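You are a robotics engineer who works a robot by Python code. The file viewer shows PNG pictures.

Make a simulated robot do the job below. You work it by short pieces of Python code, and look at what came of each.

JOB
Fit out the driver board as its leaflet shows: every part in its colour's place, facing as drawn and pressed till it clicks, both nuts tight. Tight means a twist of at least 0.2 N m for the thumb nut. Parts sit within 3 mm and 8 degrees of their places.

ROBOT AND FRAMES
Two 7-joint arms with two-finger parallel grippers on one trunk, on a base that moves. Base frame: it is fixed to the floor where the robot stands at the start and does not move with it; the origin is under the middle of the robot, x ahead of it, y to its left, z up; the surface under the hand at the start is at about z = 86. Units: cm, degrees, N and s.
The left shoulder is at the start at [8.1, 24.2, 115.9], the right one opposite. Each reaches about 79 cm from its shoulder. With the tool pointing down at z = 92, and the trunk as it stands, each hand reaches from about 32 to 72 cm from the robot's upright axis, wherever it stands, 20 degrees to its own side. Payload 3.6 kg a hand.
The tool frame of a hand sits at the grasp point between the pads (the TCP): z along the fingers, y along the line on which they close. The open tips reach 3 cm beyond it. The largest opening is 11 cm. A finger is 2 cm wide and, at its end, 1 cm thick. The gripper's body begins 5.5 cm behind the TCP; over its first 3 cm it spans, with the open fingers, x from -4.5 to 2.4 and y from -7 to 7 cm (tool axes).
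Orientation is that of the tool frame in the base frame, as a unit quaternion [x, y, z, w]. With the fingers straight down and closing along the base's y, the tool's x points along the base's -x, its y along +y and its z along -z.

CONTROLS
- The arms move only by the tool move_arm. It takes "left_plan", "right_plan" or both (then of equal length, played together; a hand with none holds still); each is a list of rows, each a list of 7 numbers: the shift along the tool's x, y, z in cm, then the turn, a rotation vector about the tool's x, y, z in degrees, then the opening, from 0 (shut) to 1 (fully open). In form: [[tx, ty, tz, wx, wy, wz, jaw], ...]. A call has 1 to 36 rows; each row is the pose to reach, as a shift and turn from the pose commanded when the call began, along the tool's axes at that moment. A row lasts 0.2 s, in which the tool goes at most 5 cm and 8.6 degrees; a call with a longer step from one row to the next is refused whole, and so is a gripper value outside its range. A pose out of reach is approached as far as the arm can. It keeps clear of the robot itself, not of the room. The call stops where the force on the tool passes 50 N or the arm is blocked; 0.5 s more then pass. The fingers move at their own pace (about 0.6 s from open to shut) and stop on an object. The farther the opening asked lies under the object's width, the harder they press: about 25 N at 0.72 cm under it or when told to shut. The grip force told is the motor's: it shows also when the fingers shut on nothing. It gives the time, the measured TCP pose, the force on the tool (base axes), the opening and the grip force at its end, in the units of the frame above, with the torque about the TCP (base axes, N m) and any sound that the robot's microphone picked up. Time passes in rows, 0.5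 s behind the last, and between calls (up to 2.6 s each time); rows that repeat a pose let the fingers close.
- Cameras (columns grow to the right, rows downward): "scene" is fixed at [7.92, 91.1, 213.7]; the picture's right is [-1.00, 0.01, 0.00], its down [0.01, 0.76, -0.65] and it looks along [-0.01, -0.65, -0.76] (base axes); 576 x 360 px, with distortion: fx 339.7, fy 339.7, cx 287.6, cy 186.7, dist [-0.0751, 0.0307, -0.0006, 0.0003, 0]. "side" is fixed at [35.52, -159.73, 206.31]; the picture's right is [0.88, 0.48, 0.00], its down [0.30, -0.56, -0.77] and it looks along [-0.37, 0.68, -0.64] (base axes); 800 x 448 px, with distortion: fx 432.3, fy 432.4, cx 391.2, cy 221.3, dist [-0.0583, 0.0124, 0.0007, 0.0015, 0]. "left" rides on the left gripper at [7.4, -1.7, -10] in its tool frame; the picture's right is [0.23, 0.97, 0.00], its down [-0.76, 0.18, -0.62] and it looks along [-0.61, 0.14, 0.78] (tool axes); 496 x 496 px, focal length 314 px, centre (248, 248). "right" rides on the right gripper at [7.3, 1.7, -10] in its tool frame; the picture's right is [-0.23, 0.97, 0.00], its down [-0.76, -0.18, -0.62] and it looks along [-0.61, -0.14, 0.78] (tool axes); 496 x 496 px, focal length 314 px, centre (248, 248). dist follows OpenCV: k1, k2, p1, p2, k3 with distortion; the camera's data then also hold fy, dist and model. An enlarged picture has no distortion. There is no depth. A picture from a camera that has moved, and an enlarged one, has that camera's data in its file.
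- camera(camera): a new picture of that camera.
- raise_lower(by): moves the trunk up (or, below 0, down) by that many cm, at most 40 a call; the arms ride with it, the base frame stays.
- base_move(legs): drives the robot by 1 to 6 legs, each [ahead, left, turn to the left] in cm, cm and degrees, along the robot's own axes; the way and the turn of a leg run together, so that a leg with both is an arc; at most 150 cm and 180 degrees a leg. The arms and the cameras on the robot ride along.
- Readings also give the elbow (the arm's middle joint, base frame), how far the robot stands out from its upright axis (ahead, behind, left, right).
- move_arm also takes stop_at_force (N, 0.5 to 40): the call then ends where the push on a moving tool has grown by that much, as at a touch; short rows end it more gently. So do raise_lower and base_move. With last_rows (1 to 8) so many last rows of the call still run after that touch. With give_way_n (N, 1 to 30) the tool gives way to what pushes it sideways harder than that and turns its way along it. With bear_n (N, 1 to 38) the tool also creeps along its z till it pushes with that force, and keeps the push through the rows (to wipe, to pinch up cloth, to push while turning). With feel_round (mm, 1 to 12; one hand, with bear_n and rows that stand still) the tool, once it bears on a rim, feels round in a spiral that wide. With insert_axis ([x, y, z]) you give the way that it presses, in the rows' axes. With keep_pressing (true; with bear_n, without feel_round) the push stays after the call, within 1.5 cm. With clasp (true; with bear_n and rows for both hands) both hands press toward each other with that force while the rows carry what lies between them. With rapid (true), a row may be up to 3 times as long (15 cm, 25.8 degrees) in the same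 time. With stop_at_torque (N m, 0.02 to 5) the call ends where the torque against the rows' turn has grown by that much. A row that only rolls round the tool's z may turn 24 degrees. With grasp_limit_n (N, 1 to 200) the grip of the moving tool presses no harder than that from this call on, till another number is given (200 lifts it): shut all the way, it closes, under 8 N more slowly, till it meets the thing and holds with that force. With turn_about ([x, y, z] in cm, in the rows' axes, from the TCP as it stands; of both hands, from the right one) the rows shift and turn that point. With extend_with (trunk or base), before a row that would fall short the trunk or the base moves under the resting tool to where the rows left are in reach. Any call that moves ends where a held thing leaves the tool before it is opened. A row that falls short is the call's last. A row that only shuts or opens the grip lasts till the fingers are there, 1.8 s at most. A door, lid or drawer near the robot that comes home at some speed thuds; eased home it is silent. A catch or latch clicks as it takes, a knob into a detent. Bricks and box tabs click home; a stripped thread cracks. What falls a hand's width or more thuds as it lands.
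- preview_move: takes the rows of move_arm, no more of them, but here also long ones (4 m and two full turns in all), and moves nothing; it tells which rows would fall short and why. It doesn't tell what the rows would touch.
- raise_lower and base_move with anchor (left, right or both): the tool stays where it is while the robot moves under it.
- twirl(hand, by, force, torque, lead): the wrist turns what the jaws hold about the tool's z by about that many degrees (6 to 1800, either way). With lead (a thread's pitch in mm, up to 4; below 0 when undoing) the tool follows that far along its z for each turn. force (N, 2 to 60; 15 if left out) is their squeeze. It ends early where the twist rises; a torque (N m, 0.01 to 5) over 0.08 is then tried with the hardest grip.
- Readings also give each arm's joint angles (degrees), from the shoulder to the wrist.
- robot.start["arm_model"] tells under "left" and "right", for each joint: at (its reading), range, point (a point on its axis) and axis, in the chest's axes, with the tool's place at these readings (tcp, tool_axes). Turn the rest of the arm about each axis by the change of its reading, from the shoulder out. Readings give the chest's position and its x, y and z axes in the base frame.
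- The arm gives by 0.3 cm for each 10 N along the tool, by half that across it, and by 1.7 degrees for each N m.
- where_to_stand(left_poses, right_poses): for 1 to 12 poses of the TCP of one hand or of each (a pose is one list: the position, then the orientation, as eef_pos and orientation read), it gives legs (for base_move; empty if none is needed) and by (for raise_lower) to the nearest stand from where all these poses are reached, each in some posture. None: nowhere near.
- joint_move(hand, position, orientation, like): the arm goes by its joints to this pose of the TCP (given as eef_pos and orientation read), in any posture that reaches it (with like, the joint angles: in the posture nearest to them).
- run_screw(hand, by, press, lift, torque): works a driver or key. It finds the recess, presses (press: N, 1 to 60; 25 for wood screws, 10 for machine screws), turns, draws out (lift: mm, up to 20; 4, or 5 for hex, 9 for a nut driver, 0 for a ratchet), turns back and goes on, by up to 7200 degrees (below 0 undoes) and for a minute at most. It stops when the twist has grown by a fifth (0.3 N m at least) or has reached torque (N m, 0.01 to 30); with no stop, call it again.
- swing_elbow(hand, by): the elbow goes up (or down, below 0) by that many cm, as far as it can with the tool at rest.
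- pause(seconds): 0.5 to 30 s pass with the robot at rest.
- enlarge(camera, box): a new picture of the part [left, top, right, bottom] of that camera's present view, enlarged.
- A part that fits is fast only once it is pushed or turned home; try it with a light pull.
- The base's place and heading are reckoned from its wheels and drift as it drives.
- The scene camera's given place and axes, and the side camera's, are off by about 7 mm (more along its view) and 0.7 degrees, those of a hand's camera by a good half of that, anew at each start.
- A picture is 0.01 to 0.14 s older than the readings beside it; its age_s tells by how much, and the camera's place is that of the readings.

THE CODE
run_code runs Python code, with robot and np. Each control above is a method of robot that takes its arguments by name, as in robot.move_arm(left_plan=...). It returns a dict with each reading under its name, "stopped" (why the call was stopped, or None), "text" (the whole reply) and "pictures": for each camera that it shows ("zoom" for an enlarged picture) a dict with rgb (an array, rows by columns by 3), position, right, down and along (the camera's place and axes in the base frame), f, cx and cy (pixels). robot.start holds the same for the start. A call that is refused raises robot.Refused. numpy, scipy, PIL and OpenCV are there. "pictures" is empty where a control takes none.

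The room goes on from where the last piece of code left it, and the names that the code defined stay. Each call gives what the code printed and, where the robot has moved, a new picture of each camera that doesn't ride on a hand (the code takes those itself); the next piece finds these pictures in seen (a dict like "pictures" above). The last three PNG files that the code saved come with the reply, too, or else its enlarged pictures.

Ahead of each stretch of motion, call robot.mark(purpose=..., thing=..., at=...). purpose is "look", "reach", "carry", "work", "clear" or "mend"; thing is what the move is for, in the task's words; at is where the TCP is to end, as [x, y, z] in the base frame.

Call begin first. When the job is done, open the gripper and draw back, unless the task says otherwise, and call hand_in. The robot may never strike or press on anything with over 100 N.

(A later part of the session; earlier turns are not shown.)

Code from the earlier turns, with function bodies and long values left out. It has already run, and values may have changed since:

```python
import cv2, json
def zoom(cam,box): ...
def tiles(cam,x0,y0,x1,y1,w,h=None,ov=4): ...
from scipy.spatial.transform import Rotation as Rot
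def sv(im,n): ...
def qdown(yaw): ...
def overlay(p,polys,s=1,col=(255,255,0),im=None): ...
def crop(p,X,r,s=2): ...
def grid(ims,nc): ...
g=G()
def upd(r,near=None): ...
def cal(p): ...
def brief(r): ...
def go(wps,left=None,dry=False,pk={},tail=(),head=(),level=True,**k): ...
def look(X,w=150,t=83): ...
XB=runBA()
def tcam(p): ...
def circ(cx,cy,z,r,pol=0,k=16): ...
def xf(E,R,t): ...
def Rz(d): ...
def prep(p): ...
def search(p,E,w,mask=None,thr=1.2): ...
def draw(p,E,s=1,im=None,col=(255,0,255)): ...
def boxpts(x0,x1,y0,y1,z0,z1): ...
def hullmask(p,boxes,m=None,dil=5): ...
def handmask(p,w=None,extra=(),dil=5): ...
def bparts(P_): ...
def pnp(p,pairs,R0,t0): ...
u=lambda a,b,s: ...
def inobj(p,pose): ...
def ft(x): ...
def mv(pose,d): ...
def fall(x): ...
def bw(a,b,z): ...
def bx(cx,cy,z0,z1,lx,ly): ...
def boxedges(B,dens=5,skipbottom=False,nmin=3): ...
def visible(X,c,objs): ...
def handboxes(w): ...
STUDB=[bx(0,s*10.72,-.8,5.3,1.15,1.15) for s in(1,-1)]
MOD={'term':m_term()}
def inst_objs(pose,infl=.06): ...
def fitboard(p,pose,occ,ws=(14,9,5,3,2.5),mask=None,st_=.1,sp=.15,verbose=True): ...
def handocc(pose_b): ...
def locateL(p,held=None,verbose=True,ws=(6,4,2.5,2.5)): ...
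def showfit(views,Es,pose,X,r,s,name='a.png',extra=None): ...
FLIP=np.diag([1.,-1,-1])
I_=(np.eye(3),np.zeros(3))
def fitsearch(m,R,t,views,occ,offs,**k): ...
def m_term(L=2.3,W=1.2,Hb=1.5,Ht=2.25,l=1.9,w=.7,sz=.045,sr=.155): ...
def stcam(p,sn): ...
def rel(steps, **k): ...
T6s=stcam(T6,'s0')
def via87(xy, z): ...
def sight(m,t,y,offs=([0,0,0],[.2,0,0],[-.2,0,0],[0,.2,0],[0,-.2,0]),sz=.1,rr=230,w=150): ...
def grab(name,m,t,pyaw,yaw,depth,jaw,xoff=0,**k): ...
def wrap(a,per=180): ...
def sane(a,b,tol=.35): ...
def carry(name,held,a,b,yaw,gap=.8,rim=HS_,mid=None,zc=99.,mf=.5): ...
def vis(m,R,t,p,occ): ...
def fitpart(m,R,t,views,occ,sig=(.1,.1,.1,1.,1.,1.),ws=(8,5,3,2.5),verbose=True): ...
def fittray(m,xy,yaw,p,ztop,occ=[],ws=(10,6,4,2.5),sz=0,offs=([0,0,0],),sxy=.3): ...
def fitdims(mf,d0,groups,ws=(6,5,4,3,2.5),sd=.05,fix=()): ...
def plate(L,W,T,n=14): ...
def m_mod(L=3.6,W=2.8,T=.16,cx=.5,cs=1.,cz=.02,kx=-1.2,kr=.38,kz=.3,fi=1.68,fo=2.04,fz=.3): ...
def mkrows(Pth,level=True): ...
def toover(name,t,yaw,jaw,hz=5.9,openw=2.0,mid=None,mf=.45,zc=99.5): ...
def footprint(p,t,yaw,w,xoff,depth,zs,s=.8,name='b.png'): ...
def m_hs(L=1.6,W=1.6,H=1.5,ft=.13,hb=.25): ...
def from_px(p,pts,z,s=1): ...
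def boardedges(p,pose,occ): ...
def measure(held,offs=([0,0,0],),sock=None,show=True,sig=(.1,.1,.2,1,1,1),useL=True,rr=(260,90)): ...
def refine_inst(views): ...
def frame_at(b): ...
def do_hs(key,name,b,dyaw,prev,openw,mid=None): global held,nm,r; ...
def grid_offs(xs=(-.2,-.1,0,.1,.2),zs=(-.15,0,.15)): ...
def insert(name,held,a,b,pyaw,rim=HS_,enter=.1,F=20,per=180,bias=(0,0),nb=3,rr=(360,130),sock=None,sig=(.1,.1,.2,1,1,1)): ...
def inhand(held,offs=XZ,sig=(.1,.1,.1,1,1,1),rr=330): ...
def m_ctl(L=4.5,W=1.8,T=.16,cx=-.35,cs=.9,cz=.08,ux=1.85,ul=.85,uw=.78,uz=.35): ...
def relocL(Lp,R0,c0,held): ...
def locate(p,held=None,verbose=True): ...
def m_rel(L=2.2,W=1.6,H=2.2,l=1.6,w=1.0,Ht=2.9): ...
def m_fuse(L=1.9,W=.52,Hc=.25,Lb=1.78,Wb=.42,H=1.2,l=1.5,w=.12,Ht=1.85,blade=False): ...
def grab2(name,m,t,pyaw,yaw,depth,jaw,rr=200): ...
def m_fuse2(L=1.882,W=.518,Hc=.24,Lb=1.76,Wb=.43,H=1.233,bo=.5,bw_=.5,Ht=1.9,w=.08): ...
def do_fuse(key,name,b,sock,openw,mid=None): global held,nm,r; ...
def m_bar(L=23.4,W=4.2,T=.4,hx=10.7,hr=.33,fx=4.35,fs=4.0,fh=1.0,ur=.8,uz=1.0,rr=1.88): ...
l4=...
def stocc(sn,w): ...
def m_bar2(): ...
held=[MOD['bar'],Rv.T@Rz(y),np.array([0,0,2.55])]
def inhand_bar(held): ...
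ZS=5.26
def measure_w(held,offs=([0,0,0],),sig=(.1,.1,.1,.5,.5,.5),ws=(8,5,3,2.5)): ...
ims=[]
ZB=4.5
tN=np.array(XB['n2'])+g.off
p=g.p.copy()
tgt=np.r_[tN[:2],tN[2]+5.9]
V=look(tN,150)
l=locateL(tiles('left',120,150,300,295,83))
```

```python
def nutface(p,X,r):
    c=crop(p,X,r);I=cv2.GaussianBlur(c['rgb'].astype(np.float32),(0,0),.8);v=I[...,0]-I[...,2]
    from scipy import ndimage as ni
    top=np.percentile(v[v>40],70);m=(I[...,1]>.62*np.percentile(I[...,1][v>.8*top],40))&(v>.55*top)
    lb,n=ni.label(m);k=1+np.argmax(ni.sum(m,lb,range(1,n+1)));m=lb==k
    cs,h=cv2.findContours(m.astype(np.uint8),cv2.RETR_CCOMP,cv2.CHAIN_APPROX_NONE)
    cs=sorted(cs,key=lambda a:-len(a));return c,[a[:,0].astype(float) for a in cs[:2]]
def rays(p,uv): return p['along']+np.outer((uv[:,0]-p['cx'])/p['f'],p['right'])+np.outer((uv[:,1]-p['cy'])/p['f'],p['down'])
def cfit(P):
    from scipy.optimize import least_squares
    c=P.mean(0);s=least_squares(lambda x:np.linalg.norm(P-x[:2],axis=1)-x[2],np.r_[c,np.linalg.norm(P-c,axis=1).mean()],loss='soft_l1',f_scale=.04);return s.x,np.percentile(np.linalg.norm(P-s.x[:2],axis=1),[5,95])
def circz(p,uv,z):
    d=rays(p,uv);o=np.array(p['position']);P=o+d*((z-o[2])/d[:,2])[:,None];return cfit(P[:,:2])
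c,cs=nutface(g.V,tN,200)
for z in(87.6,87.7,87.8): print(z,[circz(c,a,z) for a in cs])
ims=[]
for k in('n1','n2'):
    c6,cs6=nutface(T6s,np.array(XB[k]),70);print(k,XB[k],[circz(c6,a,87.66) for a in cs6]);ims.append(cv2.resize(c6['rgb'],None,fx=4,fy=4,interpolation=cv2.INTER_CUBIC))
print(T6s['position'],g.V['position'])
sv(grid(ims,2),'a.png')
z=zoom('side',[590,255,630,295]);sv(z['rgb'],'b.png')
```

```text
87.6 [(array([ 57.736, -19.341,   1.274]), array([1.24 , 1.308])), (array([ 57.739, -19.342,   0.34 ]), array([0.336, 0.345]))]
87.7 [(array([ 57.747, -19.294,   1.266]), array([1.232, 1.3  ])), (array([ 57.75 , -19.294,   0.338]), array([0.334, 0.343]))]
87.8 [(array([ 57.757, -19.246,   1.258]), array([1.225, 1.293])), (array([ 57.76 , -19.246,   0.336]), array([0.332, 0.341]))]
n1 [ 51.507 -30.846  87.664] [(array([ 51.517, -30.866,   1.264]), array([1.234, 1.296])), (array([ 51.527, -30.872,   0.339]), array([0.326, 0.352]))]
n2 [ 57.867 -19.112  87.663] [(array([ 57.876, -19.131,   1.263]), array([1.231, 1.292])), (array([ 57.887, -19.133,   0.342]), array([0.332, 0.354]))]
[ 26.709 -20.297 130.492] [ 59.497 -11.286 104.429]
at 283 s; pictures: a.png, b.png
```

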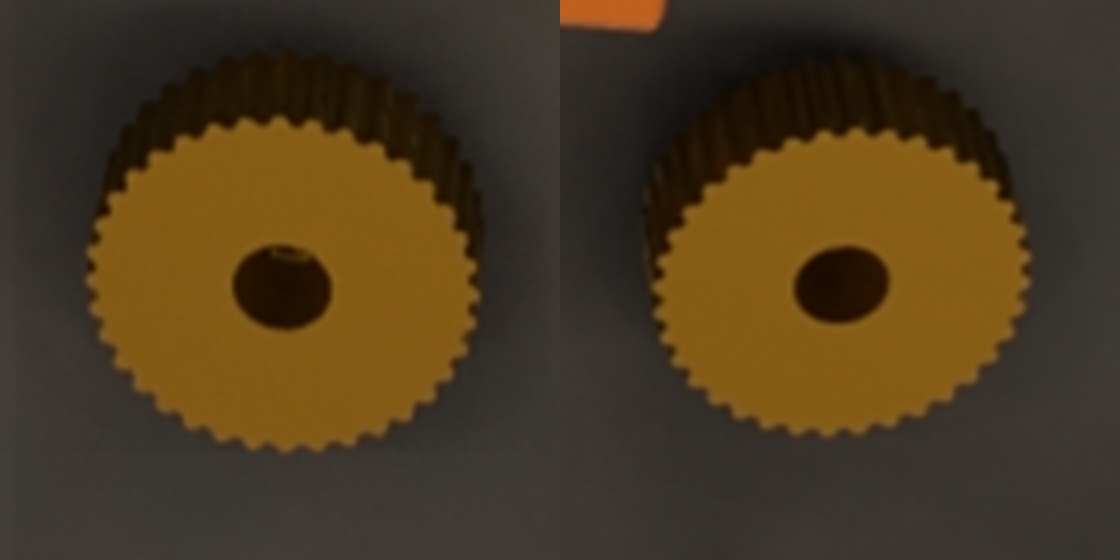

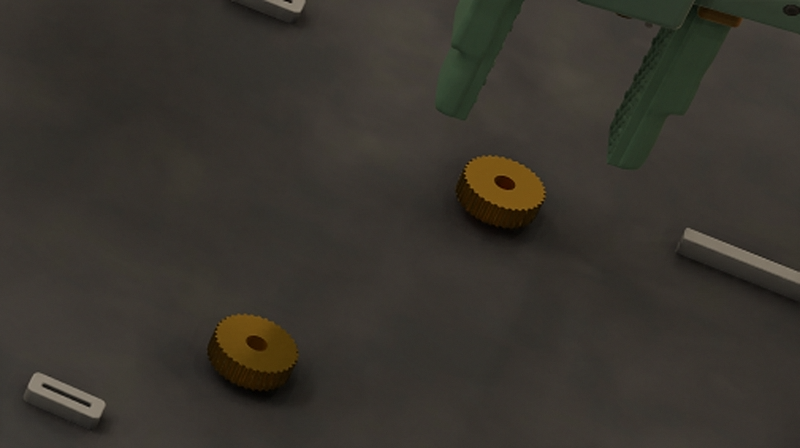

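```python
MOD['nut']=dict(boxes=[bx(0,0,-.9,0,1.76,1.76),bx(0,0,-.9,0,2.28,1.0),bx(0,0,-.9,0,1.0,2.28),bx(0,0,-1.38,-.9,.9,.9)],E=np.vstack([circ(0,0,0,1.266,k=60),circ(0,0,0,.338,k=24),circ(0,0,-.9,1.266,k=40)]),h=1.38)
tN=np.array([57.747,-19.294,87.70])
held=grab('thumb nut',MOD['nut'],tN,0,-88,1.0,3.9)
def nutinhand(show=True):
    V=tcam(look(g.p+g.R@np.array([0,0,2.]),124));g.Vn=V
    c,cs=nutface(V,np.array([0,0,2.]),260);out=[]
    def hole(z):
        return circz(c,cs[1],z)[0]
    def outer(z):
        d=rays(c,cs[0]);o=c['position'];P=(o+d*((z-o[2])/d[:,2])[:,None])[:,:2];h=hole(z)[:2];k=abs(P[:,1]-h[1])<.8;return cfit(P[k])[0]
    z=2.
    for i in range(4): z=g.HC[2]+(z-g.HC[2])*1.266/outer(z)[2]
    print('z by size %.3f'%z,'outer',outer(z),'hole',hole(z),'| at 2.0: outer',outer(2.),'hole',hole(2.))
    if show:
        th=np.linspace(0,2*np.pi,65);h=outer(z)
        sv(overlay(c,[np.c_[h[0]+r_*np.cos(th),h[1]+r_*np.sin(th),0*th+z+dz] for r_,dz in((1.266,0),(.338,0),(1.266,.9))],1.6,(0,255,255)),'a.png')
    return np.r_[.5*(outer(z)[:2]+hole(z)[:2]),z]
nh=nutinhand();print(nh,held[2])
```

```text
t 284.6 pos [ 57.77 -19.21  89.79] yaw -88.34 tilt [ 0.17 -0.28] F [0.3, -0.6, 0.2] M [0.02, -0.01, -0.03] w 2.45 grip 25.3 j [94, 94, -96, 102, -120, 93, -99] elb z 115.12 stop None []
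z by size 2.512 outer [-0.379 -0.055  1.266] hole [-0.341 -0.076  0.349] | at 2.0: outer [-0.066  0.031  1.211] hole [-0.023  0.003  0.335]
[-0.36  -0.065  2.512] [0. 0. 2.]
at 285 s; pictures: scene, side, a.png
```

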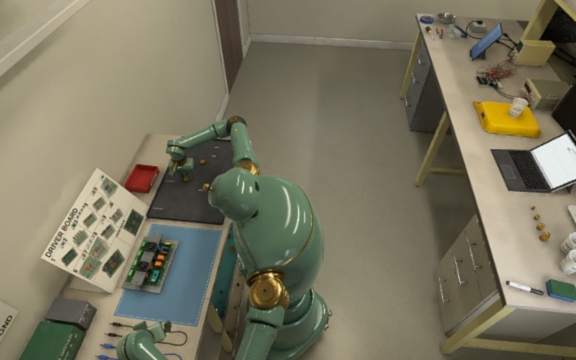

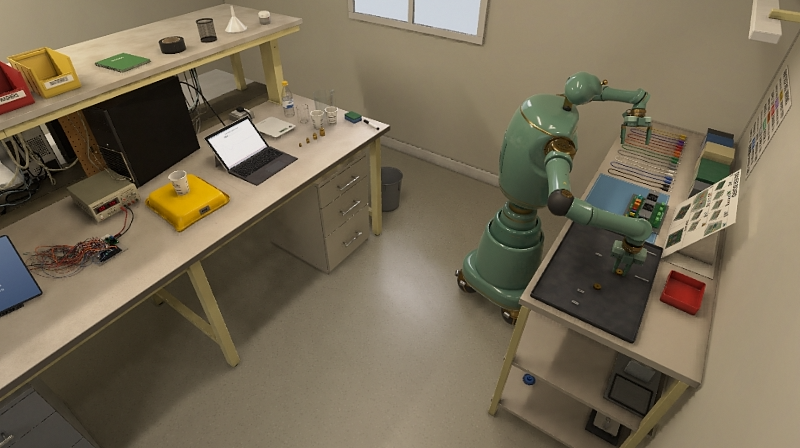

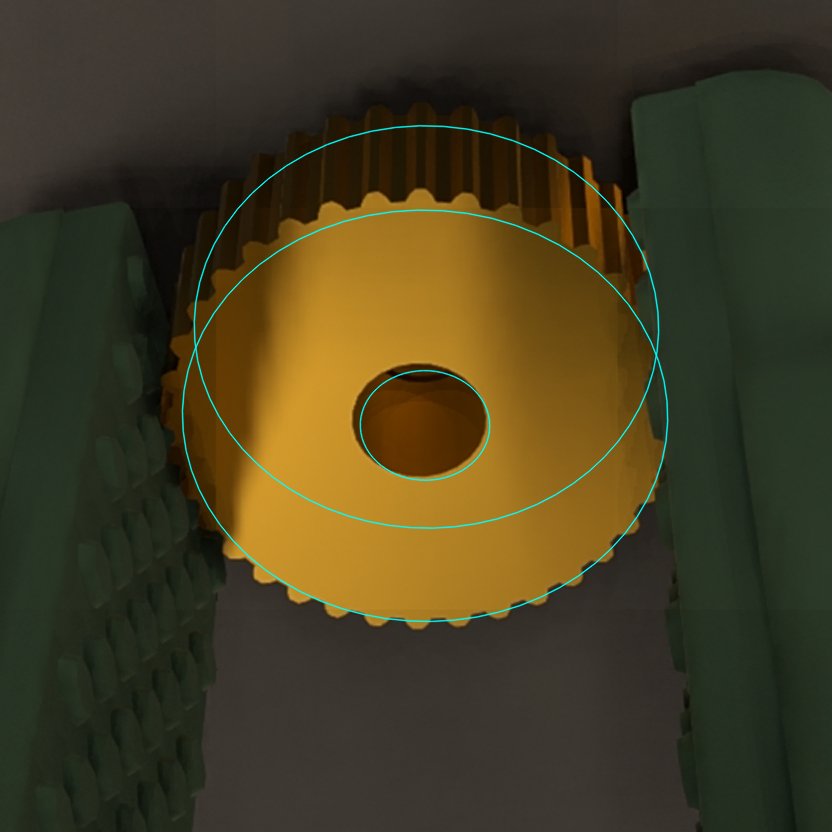

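```python
held[2]=np.array([-.05,0.,2.05]);held[1]=FLIP if 'FLIP' in globals() and np.shape(FLIP)==(3,3) else held[1]
print(held[1])
Rv=Rot.from_quat(qdown(-28)).as_matrix();tgt=bw(0,10.71,ZS+.65)-Rv@(held[2]+[0,0,1.38]);p=g.p.copy();print(tgt)
robot.mark(purpose='carry',thing='thumb nut',at=list(map(float,tgt)))
r=go([((p[0],p[1],96.5),g.yaw,0),((61,7,100.5),-62,0),((tgt[0],tgt[1],100.5),-28,0),(tgt,-28,0)])
V=cal(tiles('right',0,0,496,290,124));v=locate(V,held);l=locateL(tiles('left',120,150,300,295,83),held)
print('TCP',g.Tb[1],'nut top',g.Tb[1]+g.Tb[0]@held[2])
sv(cv2.resize(v['rgb'],None,fx=.6,fy=.6,interpolation=cv2.INTER_AREA),'a.png');sv(l['rgb'],'b.png')
```

```text
[[ 1.  0.  0.]
 [ 0. -1.  0.]
 [ 0.  0. -1.]]
[65.509 36.77  97.05 ]
t 288.7 pos [65.18 36.89 96.81] yaw -27.88 tilt [-0.01 -0.03] F [0.3, 0.2, -0.1] M [-0.01, 0.0, -0.01] w 2.45 grip 25.5 j [102, 7, -92, 68, -123, 109, -114] elb z 115.98 stop None []
 board inl 0.69 (464, 0.5895570676562256) rot [-0.062  0.001 -0.089]
 board fit (689, 0.5266128031631493) shift [-0.029  0.01   0.037] rot [ 0.004  0.05  -0.015]
TCP [-0.307 10.737  9.085] nut top [-0.26  10.721  7.035]
at 289 s; pictures: scene, side, a.png, b.png
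```

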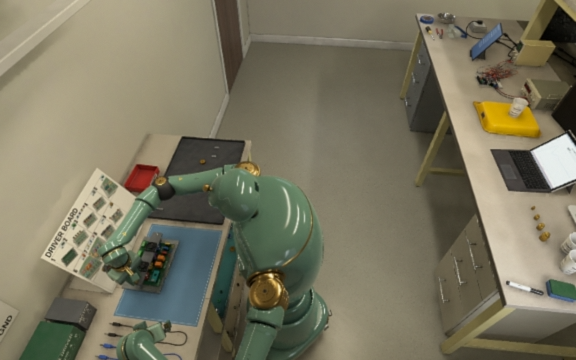

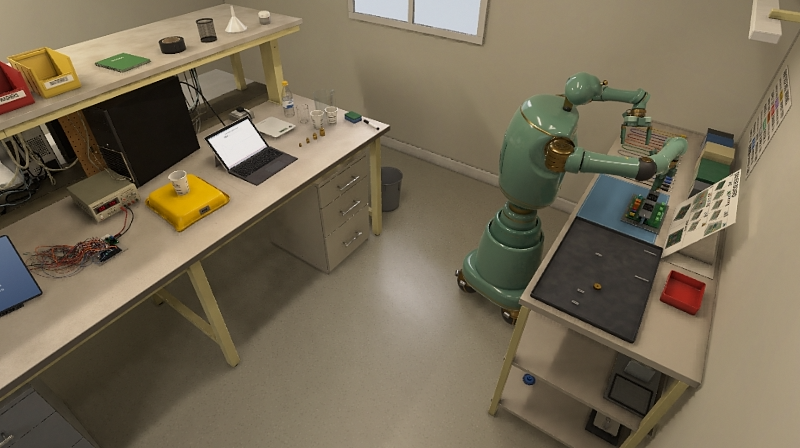

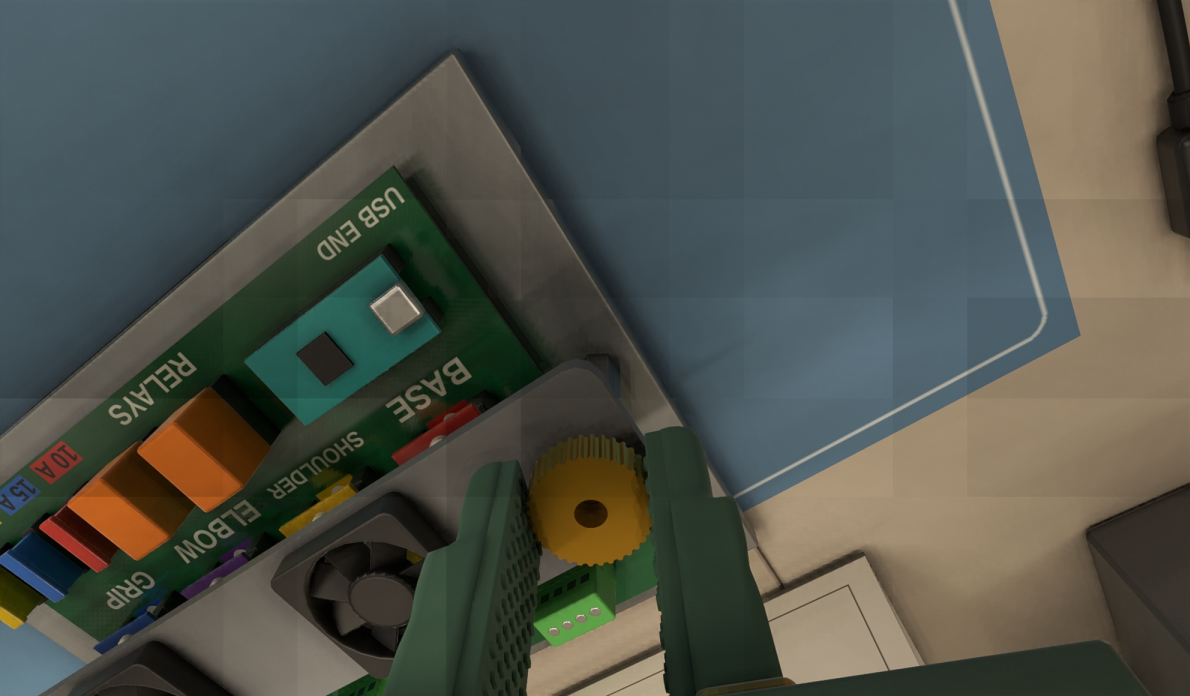

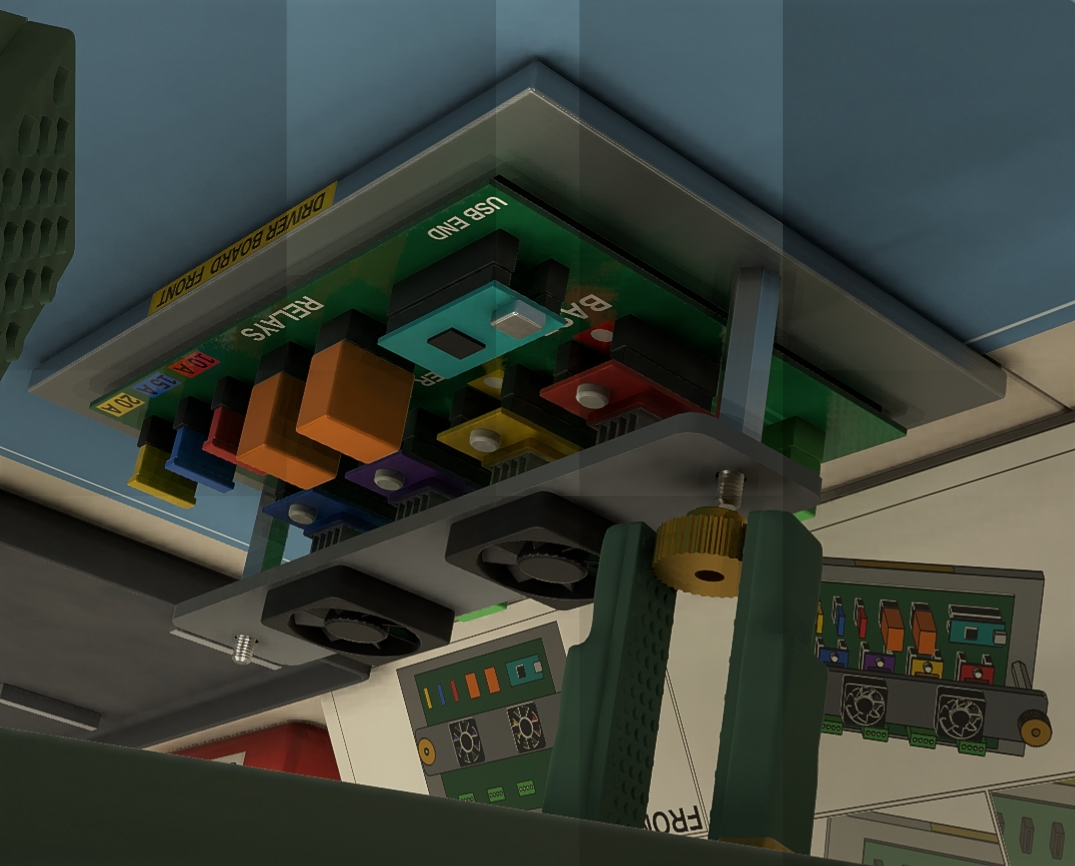

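```python
def ring(c,r_,n=49):
    th=np.linspace(0,2*np.pi,n);return np.c_[c[0]+r_*np.cos(th),c[1]+r_*np.sin(th),0*th+c[2]]
def nutmeasure(b_,show=True,fresh=True):
    if fresh:
        V=cal(tiles('right',0,0,496,290,124));v=locate(V,held);l=locateL(tiles('left',120,150,300,295,83),held);g.views=[v,l]
    v,l=g.views;t0=g.Tb[1]+g.Tb[0]@held[2]
    m=dict(MOD['nut']);m['E']=circ(0,0,0,.338,k=32);m['boxes']=[bx(0,0,-.9,-.05,1.76,1.76)]
    pp=fitsearch(m,np.eye(3),t0,[v,l],[handocc(I_)],np.array([[0,0,0],[0,0,.06],[0,0,-.06]],float),sig=(.3,.3,.3,0,0,0),ws=(6,4,3,2.5))
    g.nt=pp[1];inh=g.Tb[0].T@(pp[1]-g.Tb[1]);print('TCP',g.Tb[1],'nut top',pp[1],'in hand',inh,'tilt',np.degrees(g.Tb[0][:2,2]))
    if show:
        ims=[]
        for p_,rr,s in((v,150,1.8),(l,90,3)):
            c=crop(p_,pp[1]-[0,0,1.],rr);t=pp[1]
            im=overlay(c,[ring(t,.338),ring(t,1.3),ring(t-[0,0,.9],1.3),ring(t-[0,0,1.38],.55)],s,(0,255,255))
            im=overlay(c,[ring([0,b_,ZS],.2),ring([0,b_,ZB],.355)],s,(255,0,255),im);ims.append(im)
        sv(grid(ims,2),'a.png')
    return inh
inh=nutmeasure(10.71,fresh=False)
```

```text
part fit inliers 0.12 (10, 0.03708538757823742)
TCP [-0.307 10.737  9.085] nut top [-0.295 10.766  6.968] in hand [-0.002  0.03   2.117] tilt [-0.012  0.031]
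at 289 s; pictures: a.png
```

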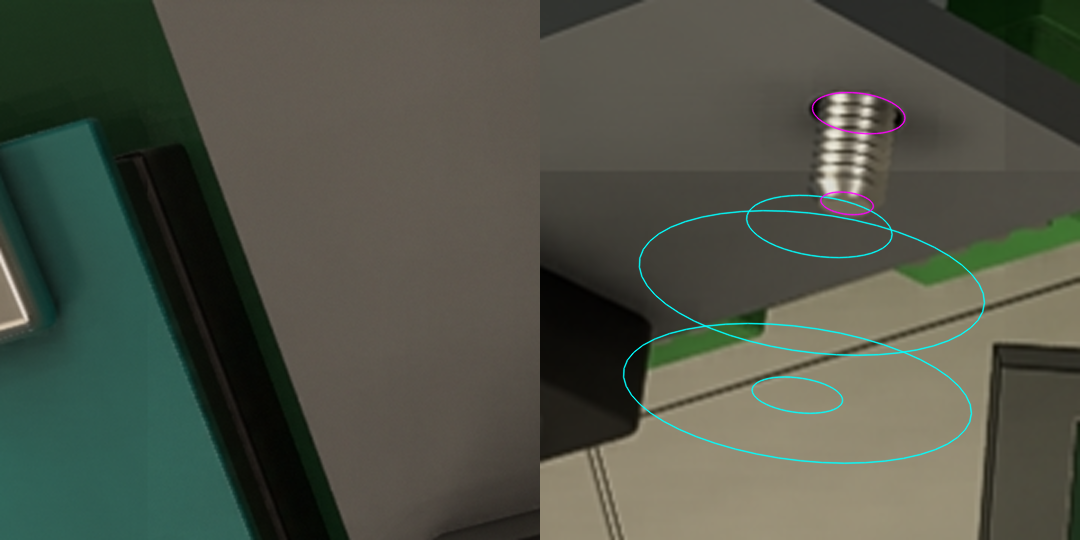

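```python
inh=nutmeasure(10.71)
```

```text
board inl 0.69 (465, 0.5809978199480406) rot [-0.063 -0.001 -0.089]
 board fit (689, 0.5320482744117822) shift [ 0.001 -0.001 -0.001] rot [0.004 0.006 0.005]
 part fit inliers 0.94 (64, 0.3724036026140042)
TCP [-0.307 10.737  9.085] nut top [-0.268 10.717  7.043] in hand [-0.044 -0.007  2.042] tilt [-0.014  0.033]
at 289 s; pictures: a.png
```

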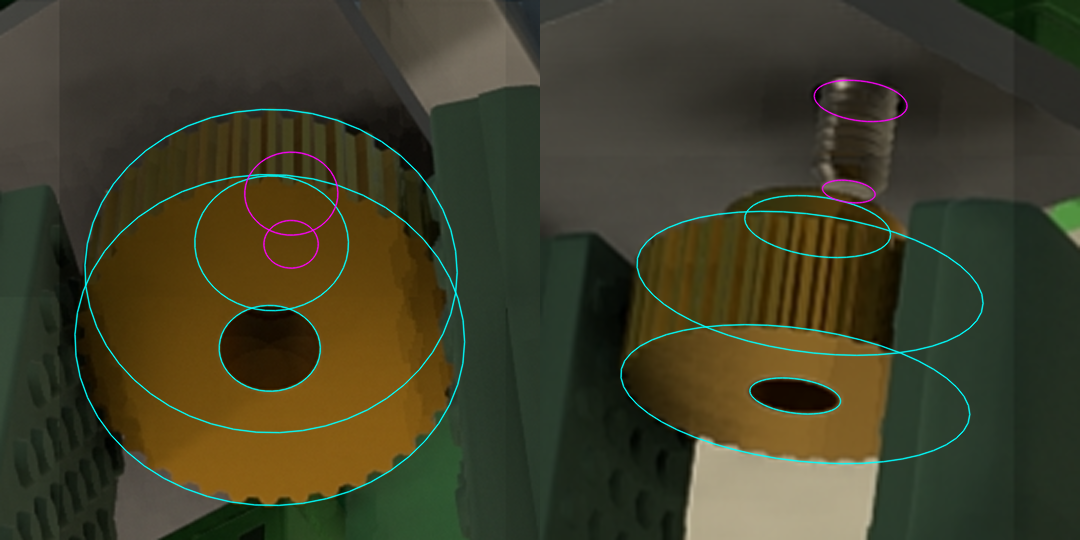

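```python
held[2]=inh;MOD['nut']['h']=1.4
c=np.array([0,10.71])-g.nt[:2];print(c)
robot.mark(purpose='carry',thing='thumb nut',at=list(map(float,g.p+g.B[0]@np.r_[c,-.55])))
r=rel([(*(c*.7),-.05,0,0),(*c,-.14,0,0),(*c,-.26,0,0),(*c,-.36,0,0),(*c,-.45,0,0)],stop_at_force=4)
inh=nutmeasure(10.71)
```

```text
[ 0.268 -0.007]
t 290.0 pos [65.49 36.88 96.35] yaw -27.79 tilt [ 0.07 -0.02] F [-0.6, -0.1, -0.6] M [-0.04, 0.0, -0.03] w 2.45 grip 25.0 j [101, 7, -92, 68, -123, 108, -114] elb z 115.71 stop None []
  moved [ 0.31  0.02 -0.47]
 board inl 0.66 (444, 0.557036300455418) rot [-0.057 -0.039 -0.005]
 board fit (693, 0.5294975560861718) shift [ 0.008 -0.031 -0.015] rot [ 0.006 -0.018  0.012]
 part fit inliers 0.95 (64, 0.367574952560326)
TCP [-0.085 10.705  8.71 ] nut top [-0.051 10.689  6.679] in hand [-0.037 -0.004  2.031] tilt [0.021 0.036]
at 290 s; pictures: scene, side, a.png
```

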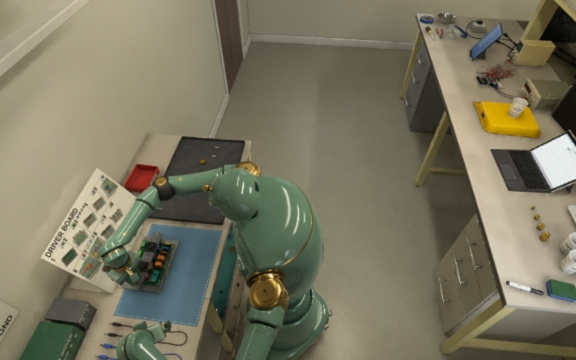

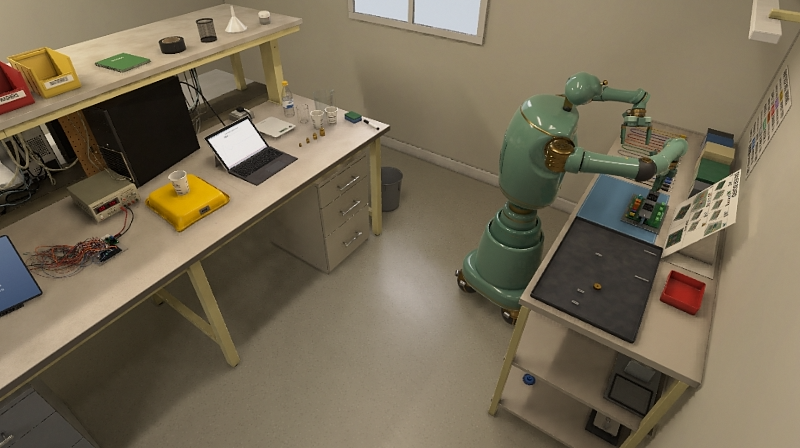

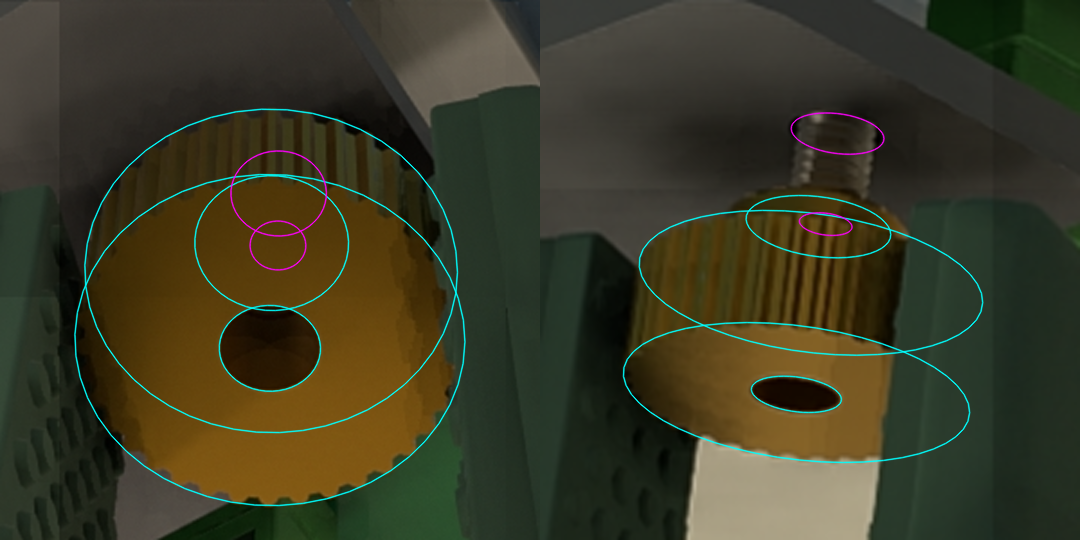

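```python
c=np.array([0,10.715])-g.nt[:2];print(c)
robot.mark(purpose='work',thing='thumb nut',at=list(map(float,g.p+g.B[0]@np.r_[c,-.75])))
r=rel([(*c,0,0,0)]*3,bear_n=4)
print(r['text'][-300:])
inh=nutmeasure(10.71)
```

```text
[0.051 0.026]
t 291.0 pos [65.57 36.83 96.04] yaw -27.79 tilt [0.12 0.01] F [-1.0, 0.0, 1.3] M [0.02, 0.03, 0.02] w 2.45 grip 25.0 j [101, 7, -92, 67, -123, 108, -114] elb z 115.75 stop None []
  moved [ 0.08 -0.03 -0.31]
w a turn about the tool's z of: [300.0, -60.0]
trunk travel left (down, up): [-27.1, 49.2]
robot x, y, heading: [10.15, 26.38, 12.0]
stands out: [61.8, 30.8, 58.7, 31.4]
chest position: [16.51, 27.64, 115.56]
chest axes: [[0.9629, 0.204, -0.1769], [-0.2073, 0.9783, -0.0001], [0.173, 0.0367, 0.9842]]
 board inl 0.67 (415, 0.547333504875822) rot [-0.06  -0.046  0.061]
 board fit (692, 0.5108371491171573) shift [-0.011  0.009 -0.   ] rot [0.02  0.036 0.053]
 part fit inliers 0.92 (64, 0.34069107911519825)
TCP [-0.025 10.714  8.332] nut top [ 0.008 10.699  6.293] in hand [-0.035 -0.006  2.038] tilt [0.061 0.075]
at 291 s; pictures: scene, side, a.png
```

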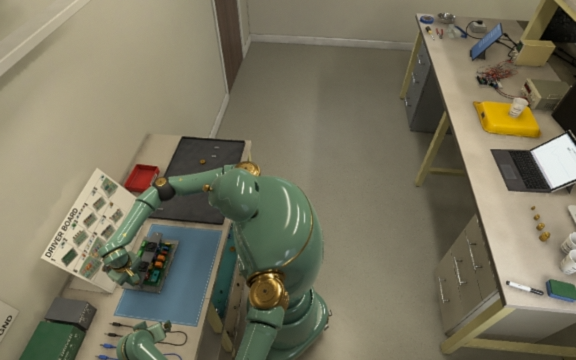

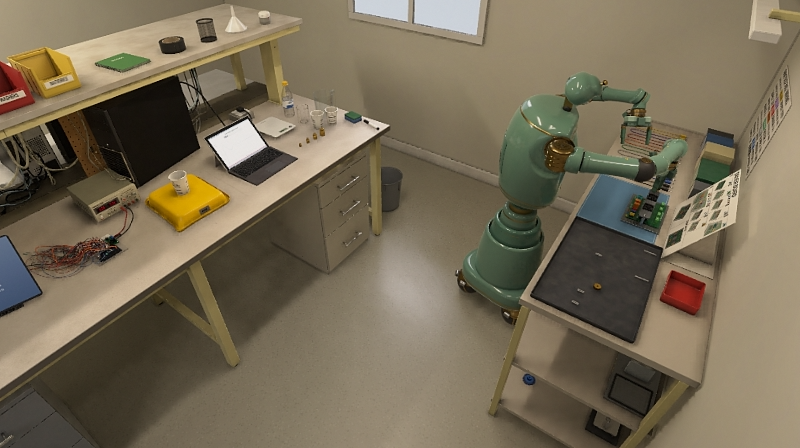

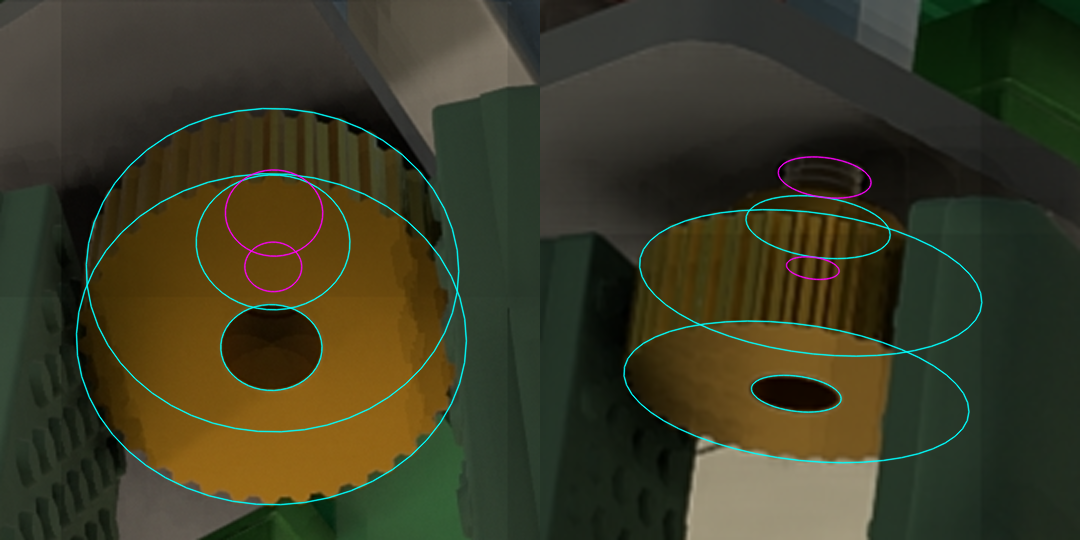

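```python
r=robot.twirl(hand='right',by=720,lead=1)
print(r['text']);upd(r);g.jaw=r['right_width']/11;brief(r)
```

```text
t: 327.8
left_eef_pos: [51.04, 59.36, 105.0]
left_orientation: [0.511, 0.82, -0.137, 0.218]
left_ft_force: [0.1, 1.1, -0.3]
left_mean force: [0.17, 0.07, 0.06]
left_moment: [-0.01, 0.02, -0.03]
left_width: 11.01
left_finger_force: 0.0
left_joint angles: [88.8, 65.3, -63.6, 113.6, 135.0, -95.9, 1.3]
left_elbow: [22.81, 81.43, 113.18]
right_eef_pos: [65.57, 36.86, 95.74]
right_orientation: [0.97, -0.242, 0.003, 0.004]
right_ft_force: [0.3, -0.9, 0.2]
right_mean force: [0.37, 0.37, -0.3]
right_moment: [-0.03, -0.02, 0.03]
right_width: 3.97
right_finger_force: 0.1
right_joint angles: [103.7, 6.2, -96.1, 67.1, -117.9, 104.6, 67.6]
right_elbow: [54.12, 10.39, 116.58]
trunk travel left (down, up): [-26.9, 49.4]
robot x, y, heading: [10.15, 26.38, 12.0]
stands out: [63.2, 30.8, 58.7, 31.4]
chest position: [16.47, 27.69, 115.4]
chest axes: [[0.9625, 0.2039, -0.179], [-0.2072, 0.9783, -0.0002], [0.1751, 0.0372, 0.9839]]
fingers rolled: 720.0
strokes: 5
t 327.8 pos [65.59 36.88 95.8 ] yaw 152.08 tilt [ 0.17 -0.57] F [0.3, -0.9, 0.2] M [-0.03, -0.02, 0.03] w 3.97 grip 0.1 j [104, 6, -96, 67, -118, 105, 68] elb z 116.58 stop None ['fingers rolled: 720.0', 'strokes: 5']
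at 328 s; pictures: scene, side
```

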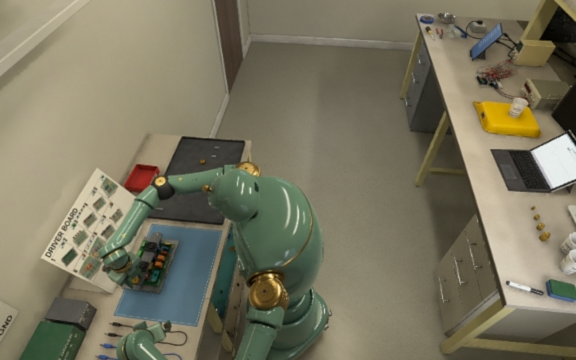

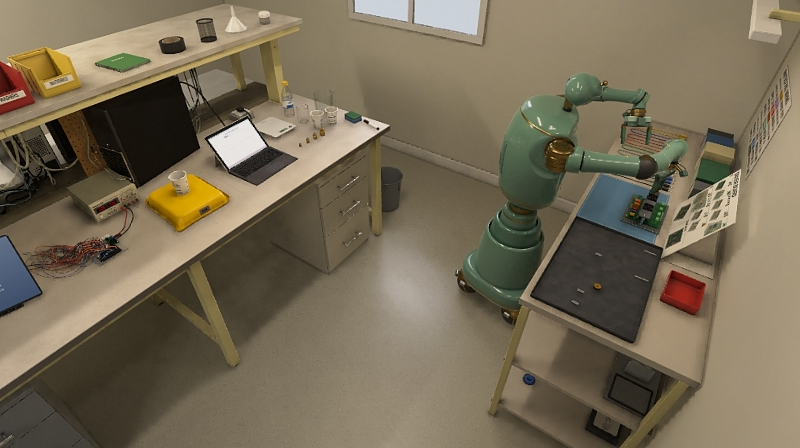

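```python
g.yaw-=360
inh=nutmeasure(10.71)
sv(g.views[1]['rgb'],'b.png')
```

```text
board inl 0.58 (209, 0.6554632812219695) rot [-0.08  -0.1   -0.008]
 board fit (678, 0.5451021025351308) shift [-0.017  0.012  0.018] rot [-0.003 -0.015  0.03 ]
 part fit inliers 0.94 (64, 0.2962548569162854)
TCP [ 0.062 10.721  8.134] nut top [ 0.009 10.69   6.089] in hand [-0.05   0.033  2.044] tilt [ 0.137 -0.474]
at 328 s; pictures: a.png, b.png
```

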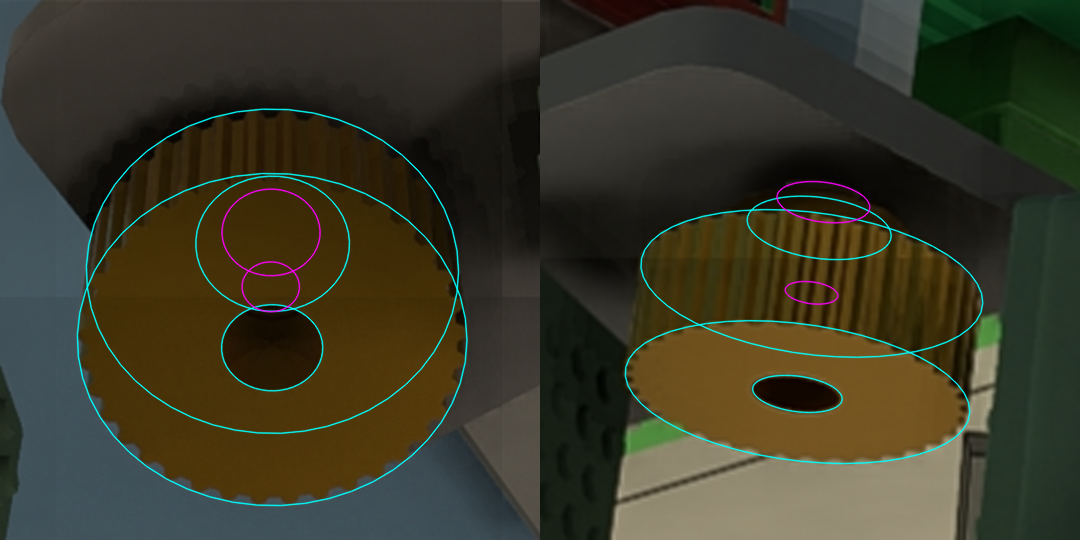

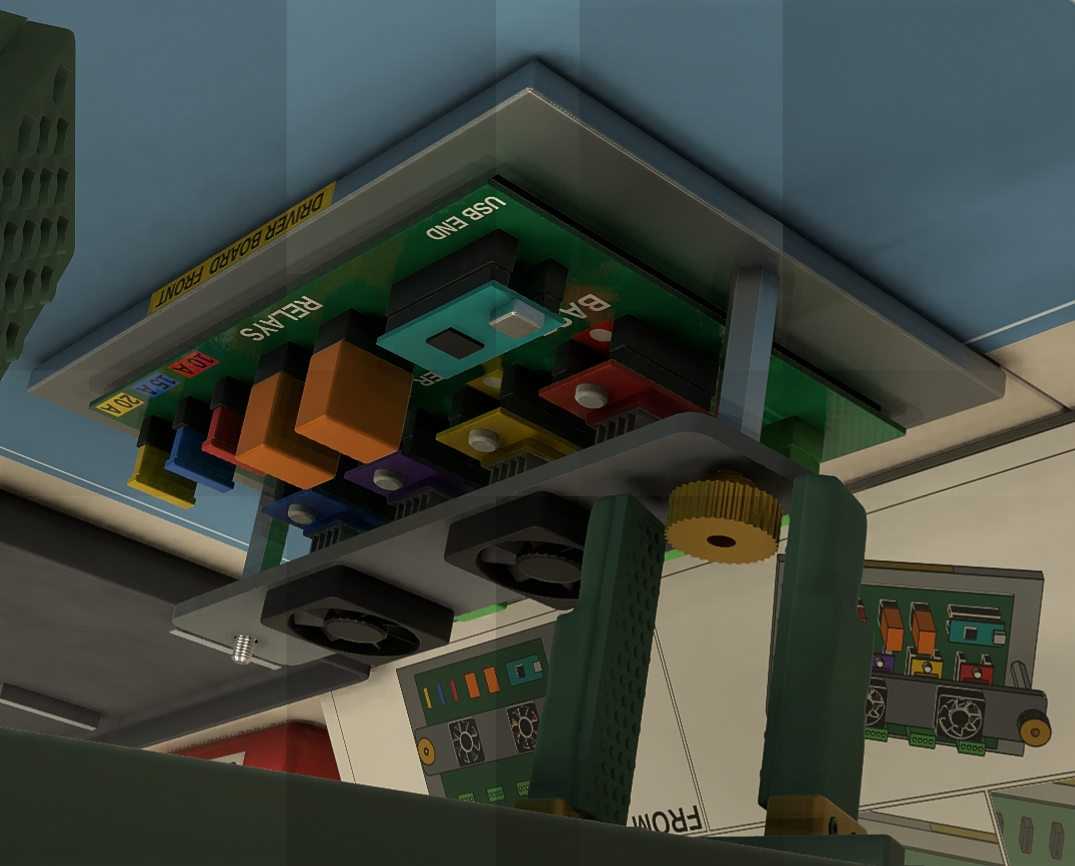

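```python
r=robot.twirl(hand='right',by=1000,lead=1)
upd(r);g.jaw=r['right_width']/11;brief(r)
print(r['text'][-500:])
inh=nutmeasure(10.71)
sv(g.views[1]['rgb'],'b.png')
```

```text
t 406.7 pos [65.41 36.94 95.89] yaw -362.81 tilt [ 0.07 -0.84] F [-0.8, -0.2, -0.3] M [-0.04, 0.02, -0.04] w 3.92 grip 0.1 j [114, 3, -113, 67, -96, 91, -134] elb z 121.37 stop it turns too hard, or the strokes slip, at about 0.26 N m ['fingers rolled: 912.0', 'strokes: 11', 'stopped: it turns too hard, or the strokes slip, at about 0.26 N m']
right_width: 3.92
right_finger_force: 0.1
right_joint angles: [113.6, 3.4, -113.2, 67.1, -95.6, 90.8, -133.9]
right_elbow: [53.03, 11.52, 121.37]
trunk travel left (down, up): [-26.7, 49.6]
robot x, y, heading: [10.15, 26.38, 12.0]
stands out: [62.0, 30.8, 58.7, 30.8]
chest position: [16.47, 27.69, 115.4]
chest axes: [[0.9625, 0.2039, -0.179], [-0.2072, 0.9783, -0.0002], [0.1751, 0.0373, 0.9839]]
fingers rolled: 912.0
strokes: 11
stopped: it turns too hard, or the strokes slip, at about 0.26 N m
 board inl 0.64 (445, 0.6542072029777989) rot [-0.017 -0.019  0.036]
 board fit (675, 0.5177842596344603) shift [ 0.016 -0.001 -0.015] rot [-0.048 -0.002 -0.012]
 part fit inliers 0.95 (61, 0.32635635635437144)
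TCP [-0.062 10.754  8.148] nut top [-0.014 10.69   5.901] in hand [-0.039 -0.036  2.248] tilt [ 0.166 -0.806]
at 407 s; pictures: scene, side, a.png, b.png
```

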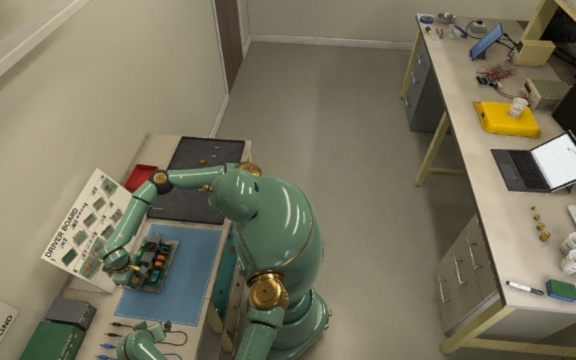

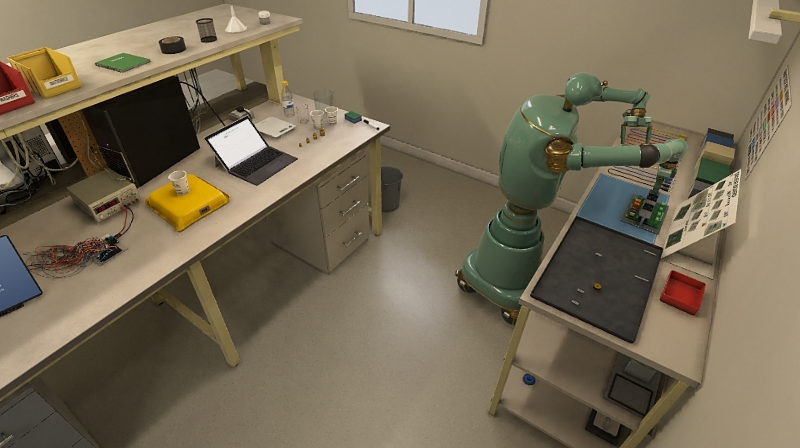

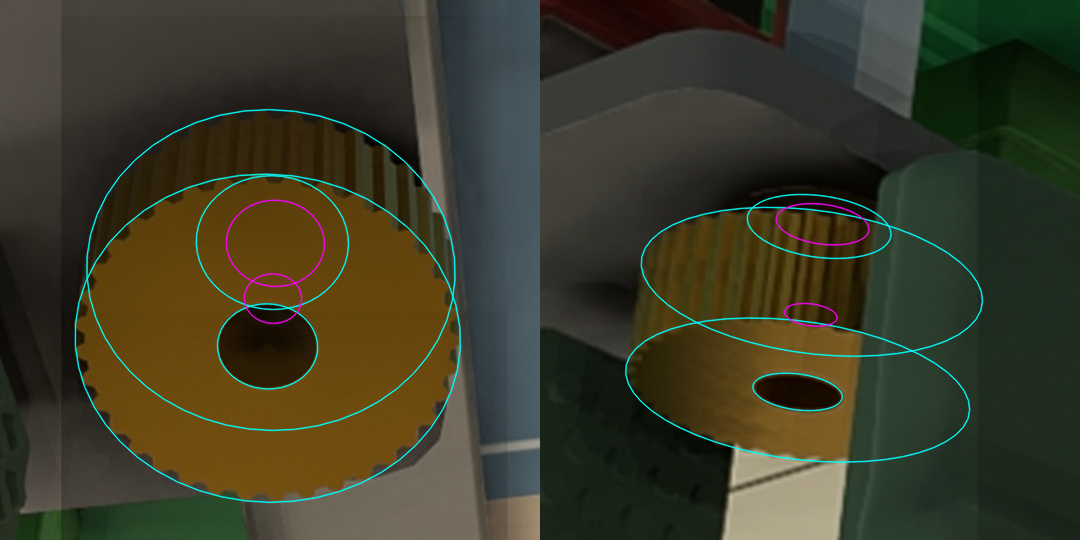

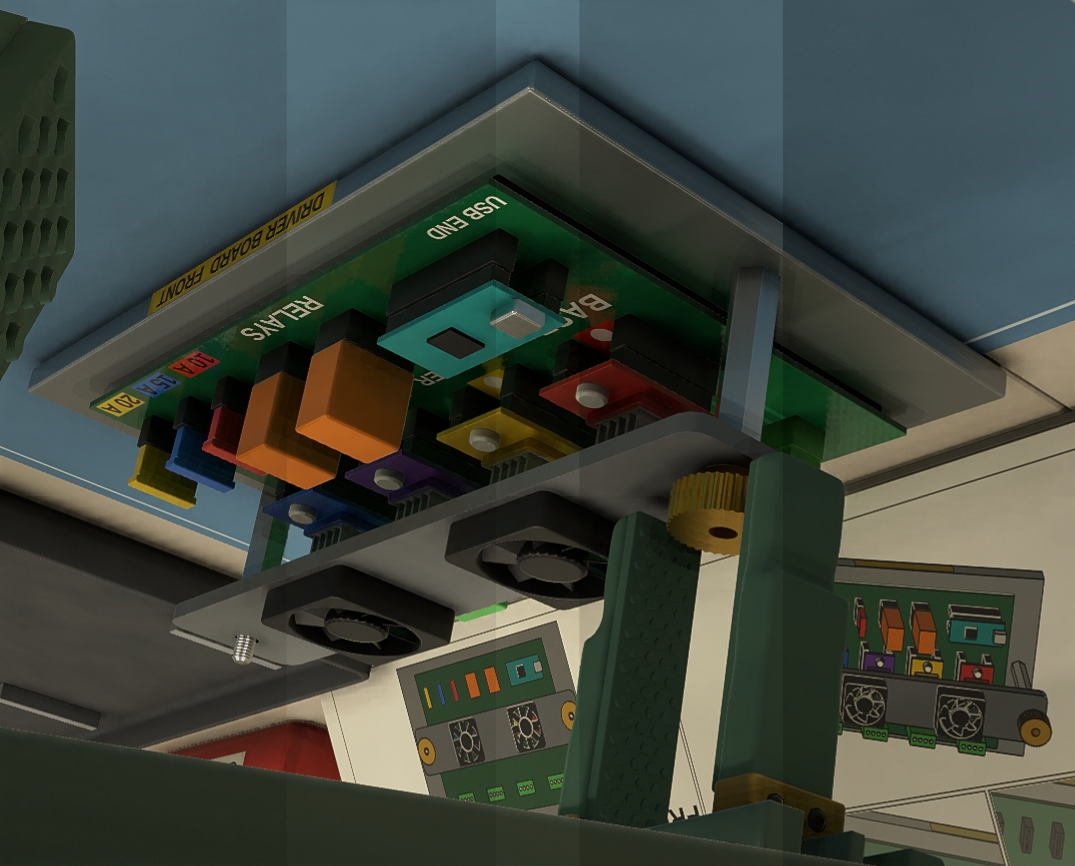

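```python
g.yaw+=360
c=(.05,-.06,-.12)
r=rel([(*c,0,g.jaw),(*c,0,0)],grasp_limit_n=200)
M0=r['right_moment']
r=rel([(0,0,0,-a_,0) for a_ in np.arange(2,41,2.)],stop_at_torque=.33)
print(M0,r['right_moment'])
```

```text
t 407.4 pos [65.58 36.84 95.72] yaw -2.73 tilt [ 0.03 -0.7 ] F [0.8, 0.7, 0.7] M [-0.02, 0.07, 0.02] w 2.45 grip 25.4 j [114, 4, -113, 67, -96, 91, -134] elb z 121.17 stop None []
  moved [ 0.18 -0.07 -0.18]
t 413.7 pos [65.6  36.83 95.7 ] yaw -42.56 tilt [-0.14 -0.61] F [-0.7, 1.0, -0.2] M [0.11, -0.01, 0.16] w 2.44 grip 25.2 j [113, 4, -112, 67, -97, 91, -94] elb z 120.83 stop None []
  moved [ 0.02 -0.01 -0.02]
[-0.02, 0.07, 0.02] [0.11, -0.01, 0.16]
at 414 s; pictures: scene, side
```

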